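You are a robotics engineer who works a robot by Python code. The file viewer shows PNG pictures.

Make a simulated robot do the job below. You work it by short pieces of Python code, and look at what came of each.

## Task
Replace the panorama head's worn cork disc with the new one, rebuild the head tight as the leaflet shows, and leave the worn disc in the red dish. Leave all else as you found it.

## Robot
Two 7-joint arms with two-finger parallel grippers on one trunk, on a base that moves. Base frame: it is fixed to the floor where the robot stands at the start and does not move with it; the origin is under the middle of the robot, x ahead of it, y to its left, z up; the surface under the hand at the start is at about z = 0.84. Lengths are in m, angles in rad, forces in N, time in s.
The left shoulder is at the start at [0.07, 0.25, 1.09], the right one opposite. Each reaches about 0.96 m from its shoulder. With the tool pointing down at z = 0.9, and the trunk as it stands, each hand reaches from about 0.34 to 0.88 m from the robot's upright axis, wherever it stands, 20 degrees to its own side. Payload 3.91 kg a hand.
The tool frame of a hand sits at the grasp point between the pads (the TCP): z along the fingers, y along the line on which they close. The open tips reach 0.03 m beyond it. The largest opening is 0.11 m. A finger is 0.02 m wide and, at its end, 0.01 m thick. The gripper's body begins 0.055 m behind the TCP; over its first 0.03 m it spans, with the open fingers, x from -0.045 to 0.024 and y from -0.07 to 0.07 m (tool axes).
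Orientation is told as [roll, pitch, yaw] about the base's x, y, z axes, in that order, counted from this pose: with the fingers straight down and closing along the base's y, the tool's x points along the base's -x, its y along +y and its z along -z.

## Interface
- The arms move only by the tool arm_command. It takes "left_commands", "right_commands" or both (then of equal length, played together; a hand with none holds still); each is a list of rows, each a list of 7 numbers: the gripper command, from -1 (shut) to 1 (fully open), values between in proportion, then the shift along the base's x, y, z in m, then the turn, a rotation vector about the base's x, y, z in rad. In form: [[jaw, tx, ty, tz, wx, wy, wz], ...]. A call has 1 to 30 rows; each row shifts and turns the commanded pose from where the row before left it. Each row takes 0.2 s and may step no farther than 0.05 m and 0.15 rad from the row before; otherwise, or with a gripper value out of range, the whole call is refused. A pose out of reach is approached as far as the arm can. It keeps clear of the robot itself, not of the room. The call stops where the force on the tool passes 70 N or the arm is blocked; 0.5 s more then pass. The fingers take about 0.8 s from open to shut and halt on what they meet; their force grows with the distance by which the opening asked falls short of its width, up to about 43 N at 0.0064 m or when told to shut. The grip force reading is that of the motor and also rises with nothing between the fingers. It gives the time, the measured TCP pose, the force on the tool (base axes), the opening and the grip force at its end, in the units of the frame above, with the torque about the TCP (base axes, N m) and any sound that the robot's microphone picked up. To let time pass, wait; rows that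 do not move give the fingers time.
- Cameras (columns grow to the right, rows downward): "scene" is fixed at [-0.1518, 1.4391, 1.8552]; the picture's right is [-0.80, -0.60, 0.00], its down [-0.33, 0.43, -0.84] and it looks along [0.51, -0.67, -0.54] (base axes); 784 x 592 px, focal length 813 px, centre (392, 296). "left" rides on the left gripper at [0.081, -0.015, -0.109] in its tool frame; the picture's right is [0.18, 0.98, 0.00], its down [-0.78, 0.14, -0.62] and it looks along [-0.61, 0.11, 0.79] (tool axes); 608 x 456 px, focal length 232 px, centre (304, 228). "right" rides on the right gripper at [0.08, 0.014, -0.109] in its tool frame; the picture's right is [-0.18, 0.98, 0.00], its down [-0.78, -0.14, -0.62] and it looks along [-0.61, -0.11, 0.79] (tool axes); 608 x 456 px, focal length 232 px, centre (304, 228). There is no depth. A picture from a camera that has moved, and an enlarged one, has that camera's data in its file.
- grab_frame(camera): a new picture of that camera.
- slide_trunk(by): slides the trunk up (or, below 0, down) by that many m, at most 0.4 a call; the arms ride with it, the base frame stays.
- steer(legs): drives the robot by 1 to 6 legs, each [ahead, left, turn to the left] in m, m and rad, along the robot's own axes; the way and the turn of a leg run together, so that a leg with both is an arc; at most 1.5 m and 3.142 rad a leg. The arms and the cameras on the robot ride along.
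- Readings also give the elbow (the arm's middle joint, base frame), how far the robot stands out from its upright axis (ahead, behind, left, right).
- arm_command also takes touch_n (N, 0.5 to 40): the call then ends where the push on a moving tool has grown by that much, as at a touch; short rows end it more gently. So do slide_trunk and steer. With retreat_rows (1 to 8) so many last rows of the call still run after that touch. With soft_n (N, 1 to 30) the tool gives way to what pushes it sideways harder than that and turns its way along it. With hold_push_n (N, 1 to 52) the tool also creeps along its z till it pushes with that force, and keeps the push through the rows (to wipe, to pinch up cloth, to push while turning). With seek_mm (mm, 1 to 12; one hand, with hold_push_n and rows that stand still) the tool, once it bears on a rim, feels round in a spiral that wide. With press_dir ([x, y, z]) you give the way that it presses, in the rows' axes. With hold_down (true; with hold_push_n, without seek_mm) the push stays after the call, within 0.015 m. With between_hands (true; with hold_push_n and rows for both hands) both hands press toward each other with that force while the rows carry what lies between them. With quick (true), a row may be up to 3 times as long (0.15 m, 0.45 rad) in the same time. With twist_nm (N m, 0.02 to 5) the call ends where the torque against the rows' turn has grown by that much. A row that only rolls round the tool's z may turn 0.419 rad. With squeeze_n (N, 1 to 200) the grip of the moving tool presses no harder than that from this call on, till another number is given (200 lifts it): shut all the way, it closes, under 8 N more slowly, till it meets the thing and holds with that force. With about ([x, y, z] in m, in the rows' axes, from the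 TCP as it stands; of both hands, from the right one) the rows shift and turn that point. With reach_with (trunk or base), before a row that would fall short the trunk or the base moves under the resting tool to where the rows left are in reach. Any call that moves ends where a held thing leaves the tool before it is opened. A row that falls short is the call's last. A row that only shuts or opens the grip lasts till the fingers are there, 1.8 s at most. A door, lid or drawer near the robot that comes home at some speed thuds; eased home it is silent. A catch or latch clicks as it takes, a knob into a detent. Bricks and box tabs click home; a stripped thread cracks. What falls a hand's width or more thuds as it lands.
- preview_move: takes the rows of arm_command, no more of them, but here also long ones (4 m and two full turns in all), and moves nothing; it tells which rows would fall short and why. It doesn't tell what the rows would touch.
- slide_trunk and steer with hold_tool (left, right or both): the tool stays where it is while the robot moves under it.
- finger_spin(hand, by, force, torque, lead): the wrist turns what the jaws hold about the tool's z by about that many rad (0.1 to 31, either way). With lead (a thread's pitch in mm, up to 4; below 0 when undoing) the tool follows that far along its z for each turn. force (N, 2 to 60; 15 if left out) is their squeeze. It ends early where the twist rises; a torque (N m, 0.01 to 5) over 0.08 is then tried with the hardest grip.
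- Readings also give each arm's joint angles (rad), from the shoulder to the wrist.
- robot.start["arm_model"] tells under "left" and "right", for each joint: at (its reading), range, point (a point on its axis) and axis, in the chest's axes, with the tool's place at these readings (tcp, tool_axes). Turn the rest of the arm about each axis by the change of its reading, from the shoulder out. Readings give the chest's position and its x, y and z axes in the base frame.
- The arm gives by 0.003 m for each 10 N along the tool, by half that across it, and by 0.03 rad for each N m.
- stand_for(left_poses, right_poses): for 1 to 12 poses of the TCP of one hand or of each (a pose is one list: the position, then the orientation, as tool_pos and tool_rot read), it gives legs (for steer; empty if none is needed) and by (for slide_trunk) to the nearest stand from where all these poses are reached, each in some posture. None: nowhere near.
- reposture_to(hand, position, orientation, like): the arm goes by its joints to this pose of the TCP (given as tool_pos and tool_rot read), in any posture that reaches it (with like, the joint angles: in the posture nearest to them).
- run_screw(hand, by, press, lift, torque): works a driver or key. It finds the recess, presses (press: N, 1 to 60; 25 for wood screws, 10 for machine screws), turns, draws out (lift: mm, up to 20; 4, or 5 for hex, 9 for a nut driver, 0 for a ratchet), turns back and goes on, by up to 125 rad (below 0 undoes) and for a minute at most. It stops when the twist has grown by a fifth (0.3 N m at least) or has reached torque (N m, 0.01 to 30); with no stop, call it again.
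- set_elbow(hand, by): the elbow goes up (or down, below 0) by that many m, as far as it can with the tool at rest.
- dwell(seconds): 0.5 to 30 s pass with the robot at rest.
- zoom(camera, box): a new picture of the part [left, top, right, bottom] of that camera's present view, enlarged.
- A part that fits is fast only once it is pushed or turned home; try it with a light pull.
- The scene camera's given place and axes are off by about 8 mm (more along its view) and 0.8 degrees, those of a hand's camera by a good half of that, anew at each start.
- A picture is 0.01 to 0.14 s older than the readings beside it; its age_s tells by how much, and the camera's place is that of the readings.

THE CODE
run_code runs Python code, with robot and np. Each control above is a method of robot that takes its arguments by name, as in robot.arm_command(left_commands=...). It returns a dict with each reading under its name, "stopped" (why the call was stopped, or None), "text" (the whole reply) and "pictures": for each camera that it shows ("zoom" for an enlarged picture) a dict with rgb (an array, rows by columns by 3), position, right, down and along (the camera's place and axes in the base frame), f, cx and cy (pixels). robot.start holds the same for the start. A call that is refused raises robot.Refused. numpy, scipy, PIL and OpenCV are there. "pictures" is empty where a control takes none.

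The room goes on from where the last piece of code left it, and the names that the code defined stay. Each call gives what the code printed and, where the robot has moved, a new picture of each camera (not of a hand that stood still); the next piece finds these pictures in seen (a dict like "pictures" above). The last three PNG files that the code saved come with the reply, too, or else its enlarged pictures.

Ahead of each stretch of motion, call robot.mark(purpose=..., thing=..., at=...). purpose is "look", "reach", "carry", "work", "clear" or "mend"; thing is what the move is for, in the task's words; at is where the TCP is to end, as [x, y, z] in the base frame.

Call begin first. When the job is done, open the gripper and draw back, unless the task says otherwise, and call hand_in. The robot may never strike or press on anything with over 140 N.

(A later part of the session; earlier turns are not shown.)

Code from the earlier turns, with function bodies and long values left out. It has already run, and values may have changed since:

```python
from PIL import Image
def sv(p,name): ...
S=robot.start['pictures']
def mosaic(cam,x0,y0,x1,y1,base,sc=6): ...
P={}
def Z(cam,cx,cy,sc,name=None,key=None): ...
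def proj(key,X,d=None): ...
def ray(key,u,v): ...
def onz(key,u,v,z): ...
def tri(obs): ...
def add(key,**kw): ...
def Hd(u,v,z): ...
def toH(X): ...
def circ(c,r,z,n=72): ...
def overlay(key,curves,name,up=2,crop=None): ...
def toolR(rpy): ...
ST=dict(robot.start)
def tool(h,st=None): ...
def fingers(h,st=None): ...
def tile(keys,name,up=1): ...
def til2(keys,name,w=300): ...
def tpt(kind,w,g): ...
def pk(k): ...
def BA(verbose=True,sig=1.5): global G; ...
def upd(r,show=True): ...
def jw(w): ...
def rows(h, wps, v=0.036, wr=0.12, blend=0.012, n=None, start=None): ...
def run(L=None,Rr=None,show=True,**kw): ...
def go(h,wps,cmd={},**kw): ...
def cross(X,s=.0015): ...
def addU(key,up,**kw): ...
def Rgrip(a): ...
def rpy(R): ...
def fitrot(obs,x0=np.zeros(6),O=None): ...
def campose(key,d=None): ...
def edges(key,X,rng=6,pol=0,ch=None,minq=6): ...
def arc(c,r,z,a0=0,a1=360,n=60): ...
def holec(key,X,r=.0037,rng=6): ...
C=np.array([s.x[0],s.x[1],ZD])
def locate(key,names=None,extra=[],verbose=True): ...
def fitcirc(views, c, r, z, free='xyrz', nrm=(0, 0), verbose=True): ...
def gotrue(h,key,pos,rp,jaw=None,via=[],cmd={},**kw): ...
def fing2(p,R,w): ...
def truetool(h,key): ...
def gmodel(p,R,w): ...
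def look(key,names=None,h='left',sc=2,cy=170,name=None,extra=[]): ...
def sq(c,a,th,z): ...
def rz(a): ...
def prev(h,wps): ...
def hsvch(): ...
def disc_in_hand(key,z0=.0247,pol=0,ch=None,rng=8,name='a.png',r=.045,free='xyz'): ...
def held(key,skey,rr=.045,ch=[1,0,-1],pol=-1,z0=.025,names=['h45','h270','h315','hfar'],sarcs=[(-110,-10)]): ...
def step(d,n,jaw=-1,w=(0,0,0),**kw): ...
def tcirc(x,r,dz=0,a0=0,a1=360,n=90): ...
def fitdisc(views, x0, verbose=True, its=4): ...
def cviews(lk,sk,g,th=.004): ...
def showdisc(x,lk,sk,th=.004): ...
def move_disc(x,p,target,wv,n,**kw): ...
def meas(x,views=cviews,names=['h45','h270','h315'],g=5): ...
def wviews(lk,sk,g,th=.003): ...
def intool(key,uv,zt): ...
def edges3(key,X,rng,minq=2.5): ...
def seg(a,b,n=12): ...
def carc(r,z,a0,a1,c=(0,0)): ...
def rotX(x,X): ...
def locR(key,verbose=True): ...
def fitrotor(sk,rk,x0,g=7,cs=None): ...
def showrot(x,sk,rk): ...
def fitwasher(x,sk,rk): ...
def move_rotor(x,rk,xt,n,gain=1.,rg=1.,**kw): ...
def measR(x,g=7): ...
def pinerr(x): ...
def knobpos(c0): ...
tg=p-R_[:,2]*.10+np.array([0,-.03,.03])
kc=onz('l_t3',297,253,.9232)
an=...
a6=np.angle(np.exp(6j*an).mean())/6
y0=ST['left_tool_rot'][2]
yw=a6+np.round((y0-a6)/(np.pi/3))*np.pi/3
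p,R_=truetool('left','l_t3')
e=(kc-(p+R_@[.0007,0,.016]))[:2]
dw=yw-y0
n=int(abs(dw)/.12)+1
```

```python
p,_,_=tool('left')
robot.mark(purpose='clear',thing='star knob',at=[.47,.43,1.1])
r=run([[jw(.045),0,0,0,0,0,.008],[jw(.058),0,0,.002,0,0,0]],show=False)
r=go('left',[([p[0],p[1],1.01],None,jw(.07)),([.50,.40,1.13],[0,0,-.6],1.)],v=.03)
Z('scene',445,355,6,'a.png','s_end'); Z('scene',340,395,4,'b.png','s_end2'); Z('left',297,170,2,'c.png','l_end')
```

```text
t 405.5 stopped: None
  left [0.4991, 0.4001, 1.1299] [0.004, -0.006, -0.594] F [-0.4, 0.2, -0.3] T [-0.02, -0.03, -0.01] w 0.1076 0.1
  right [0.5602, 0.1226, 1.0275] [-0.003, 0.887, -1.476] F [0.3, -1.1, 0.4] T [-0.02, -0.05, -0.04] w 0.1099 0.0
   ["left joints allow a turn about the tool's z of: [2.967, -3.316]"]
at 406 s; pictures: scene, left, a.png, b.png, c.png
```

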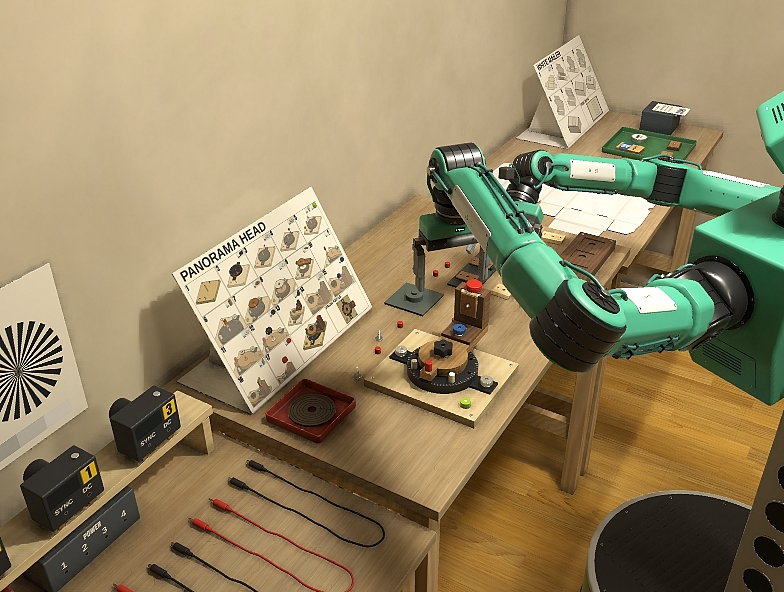

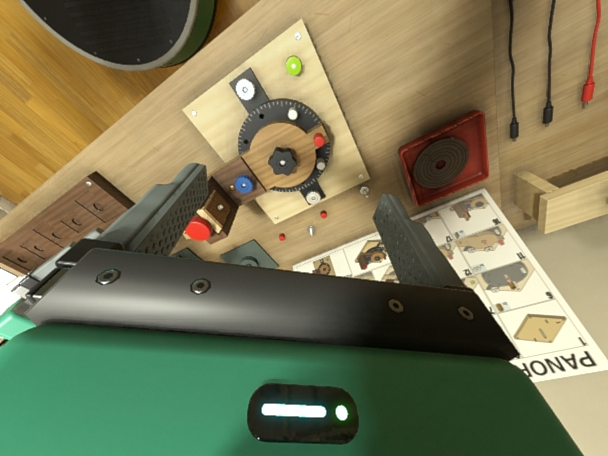

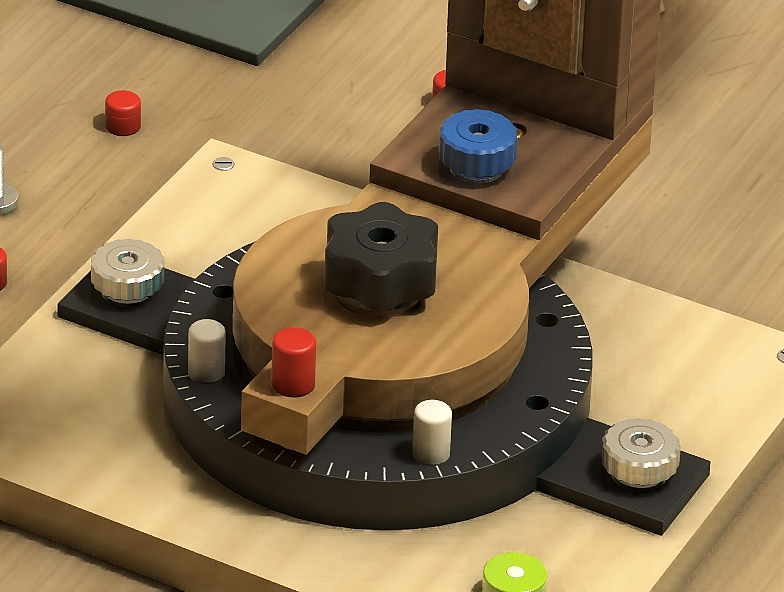

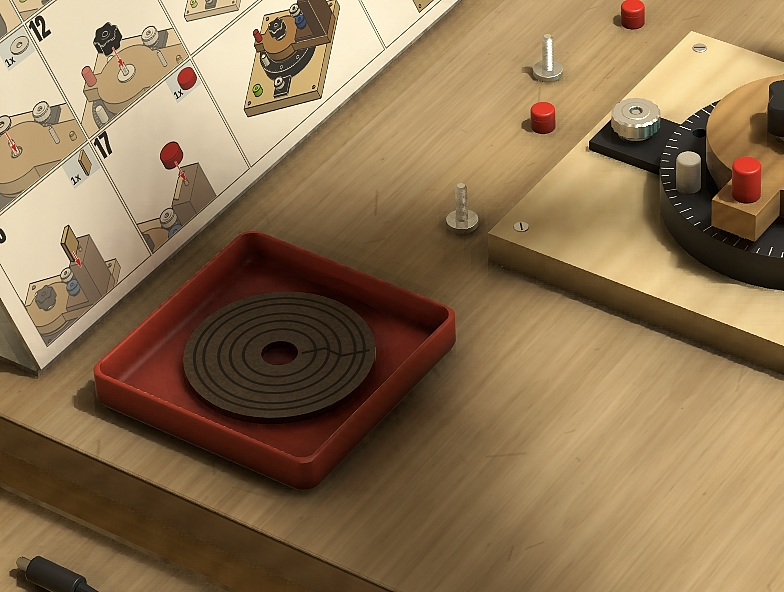

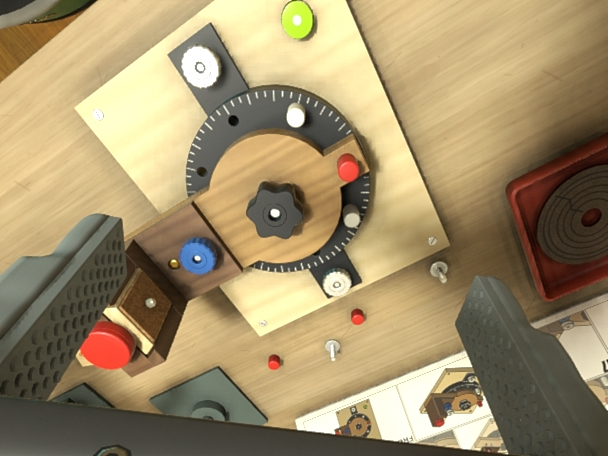

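```python
Z('scene',455,325,6,None,'s_end3')
a=np.asarray(P['s_h1']['rgb'])[0:420,380:660];b=np.asarray(P['s_end3']['rgb'])[0:420,380:660]
Image.fromarray(np.hstack([a,b]).astype(np.uint8)).resize((1400,1050),Image.BICUBIC).save('a.png')
a=np.asarray(P['s_head']['rgb'])[80:480,200:560];b=np.asarray(P['s_end']['rgb'])[80:480,200:560]
Image.fromarray(np.hstack([a,b]).astype(np.uint8)).resize((1440,800),Image.BICUBIC).save('b.png')
g=robot.grab_frame(camera='scene')['pictures']['scene']['rgb']
Image.fromarray(np.hstack([np.asarray(S['scene']['rgb']),np.asarray(g)]).astype(np.uint8)).save('c.png')
```

```text
at 406 s; pictures: a.png, b.png, c.png
```

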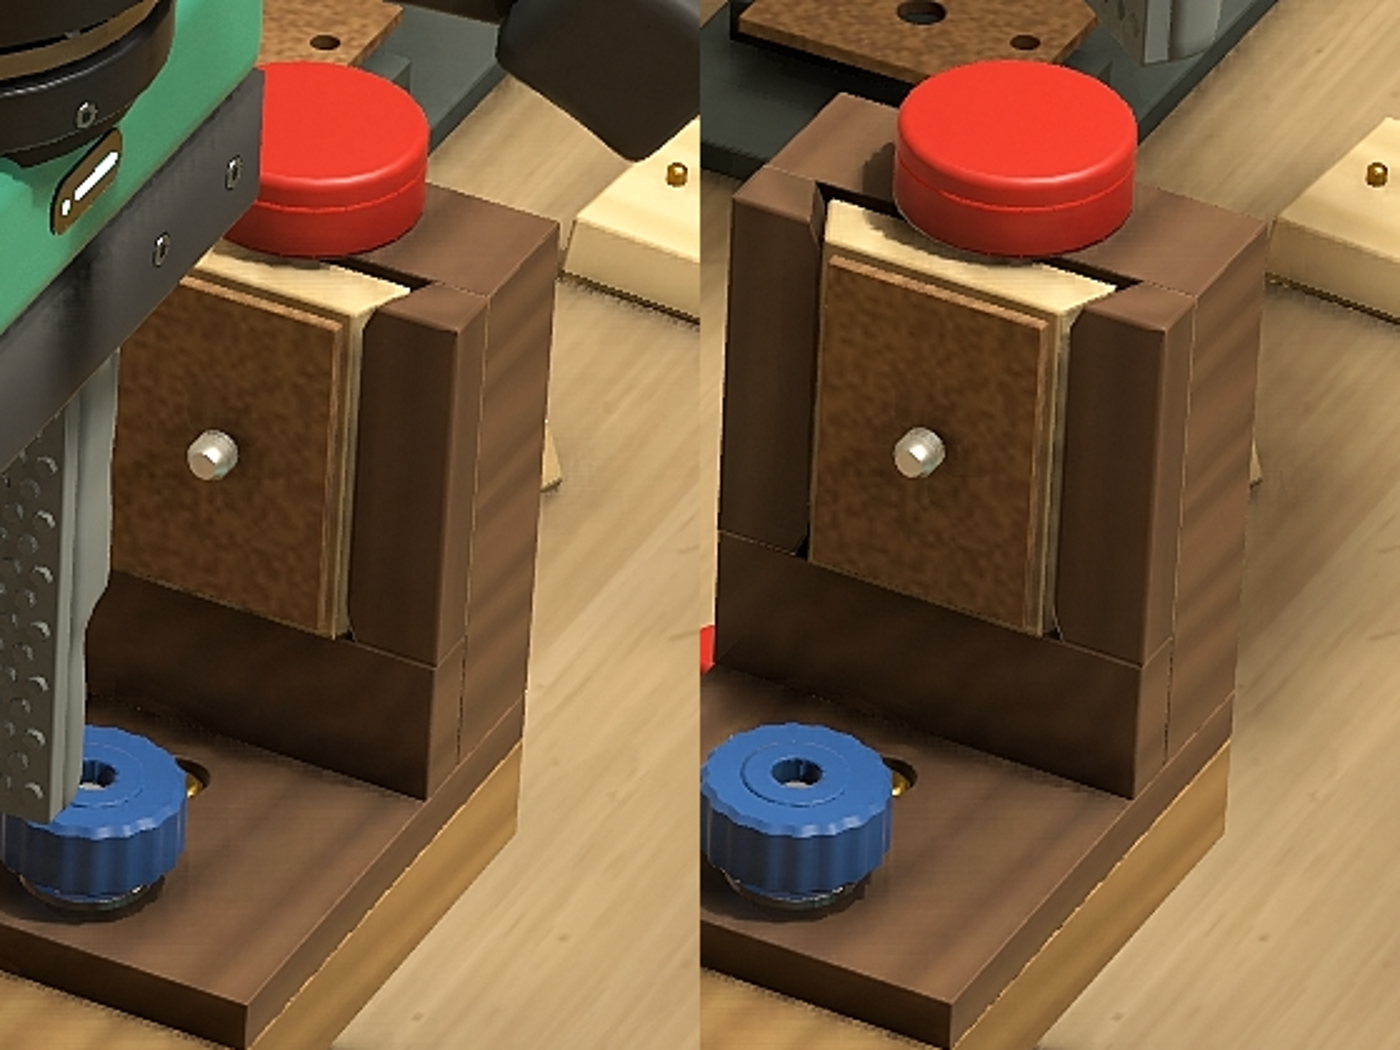

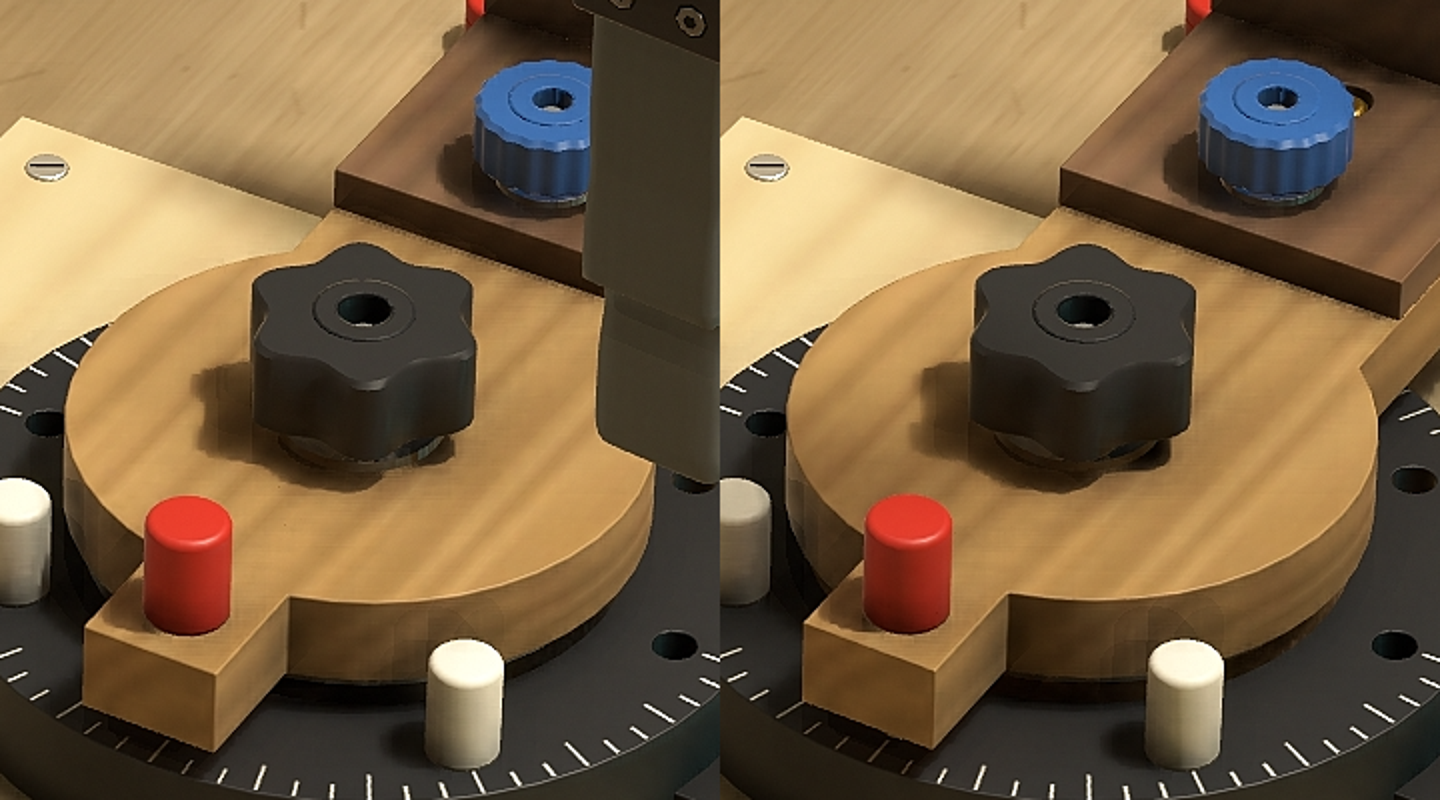

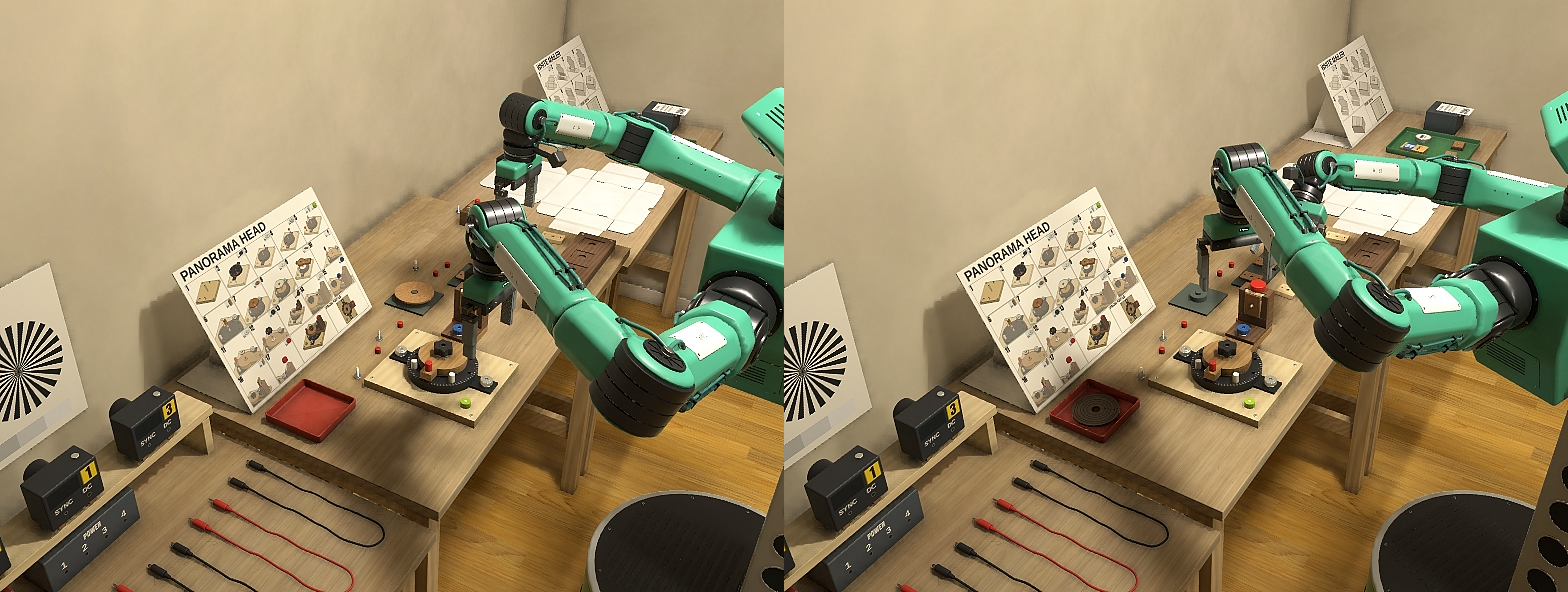

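Request:
hand_in()

```text
Handed in.
```

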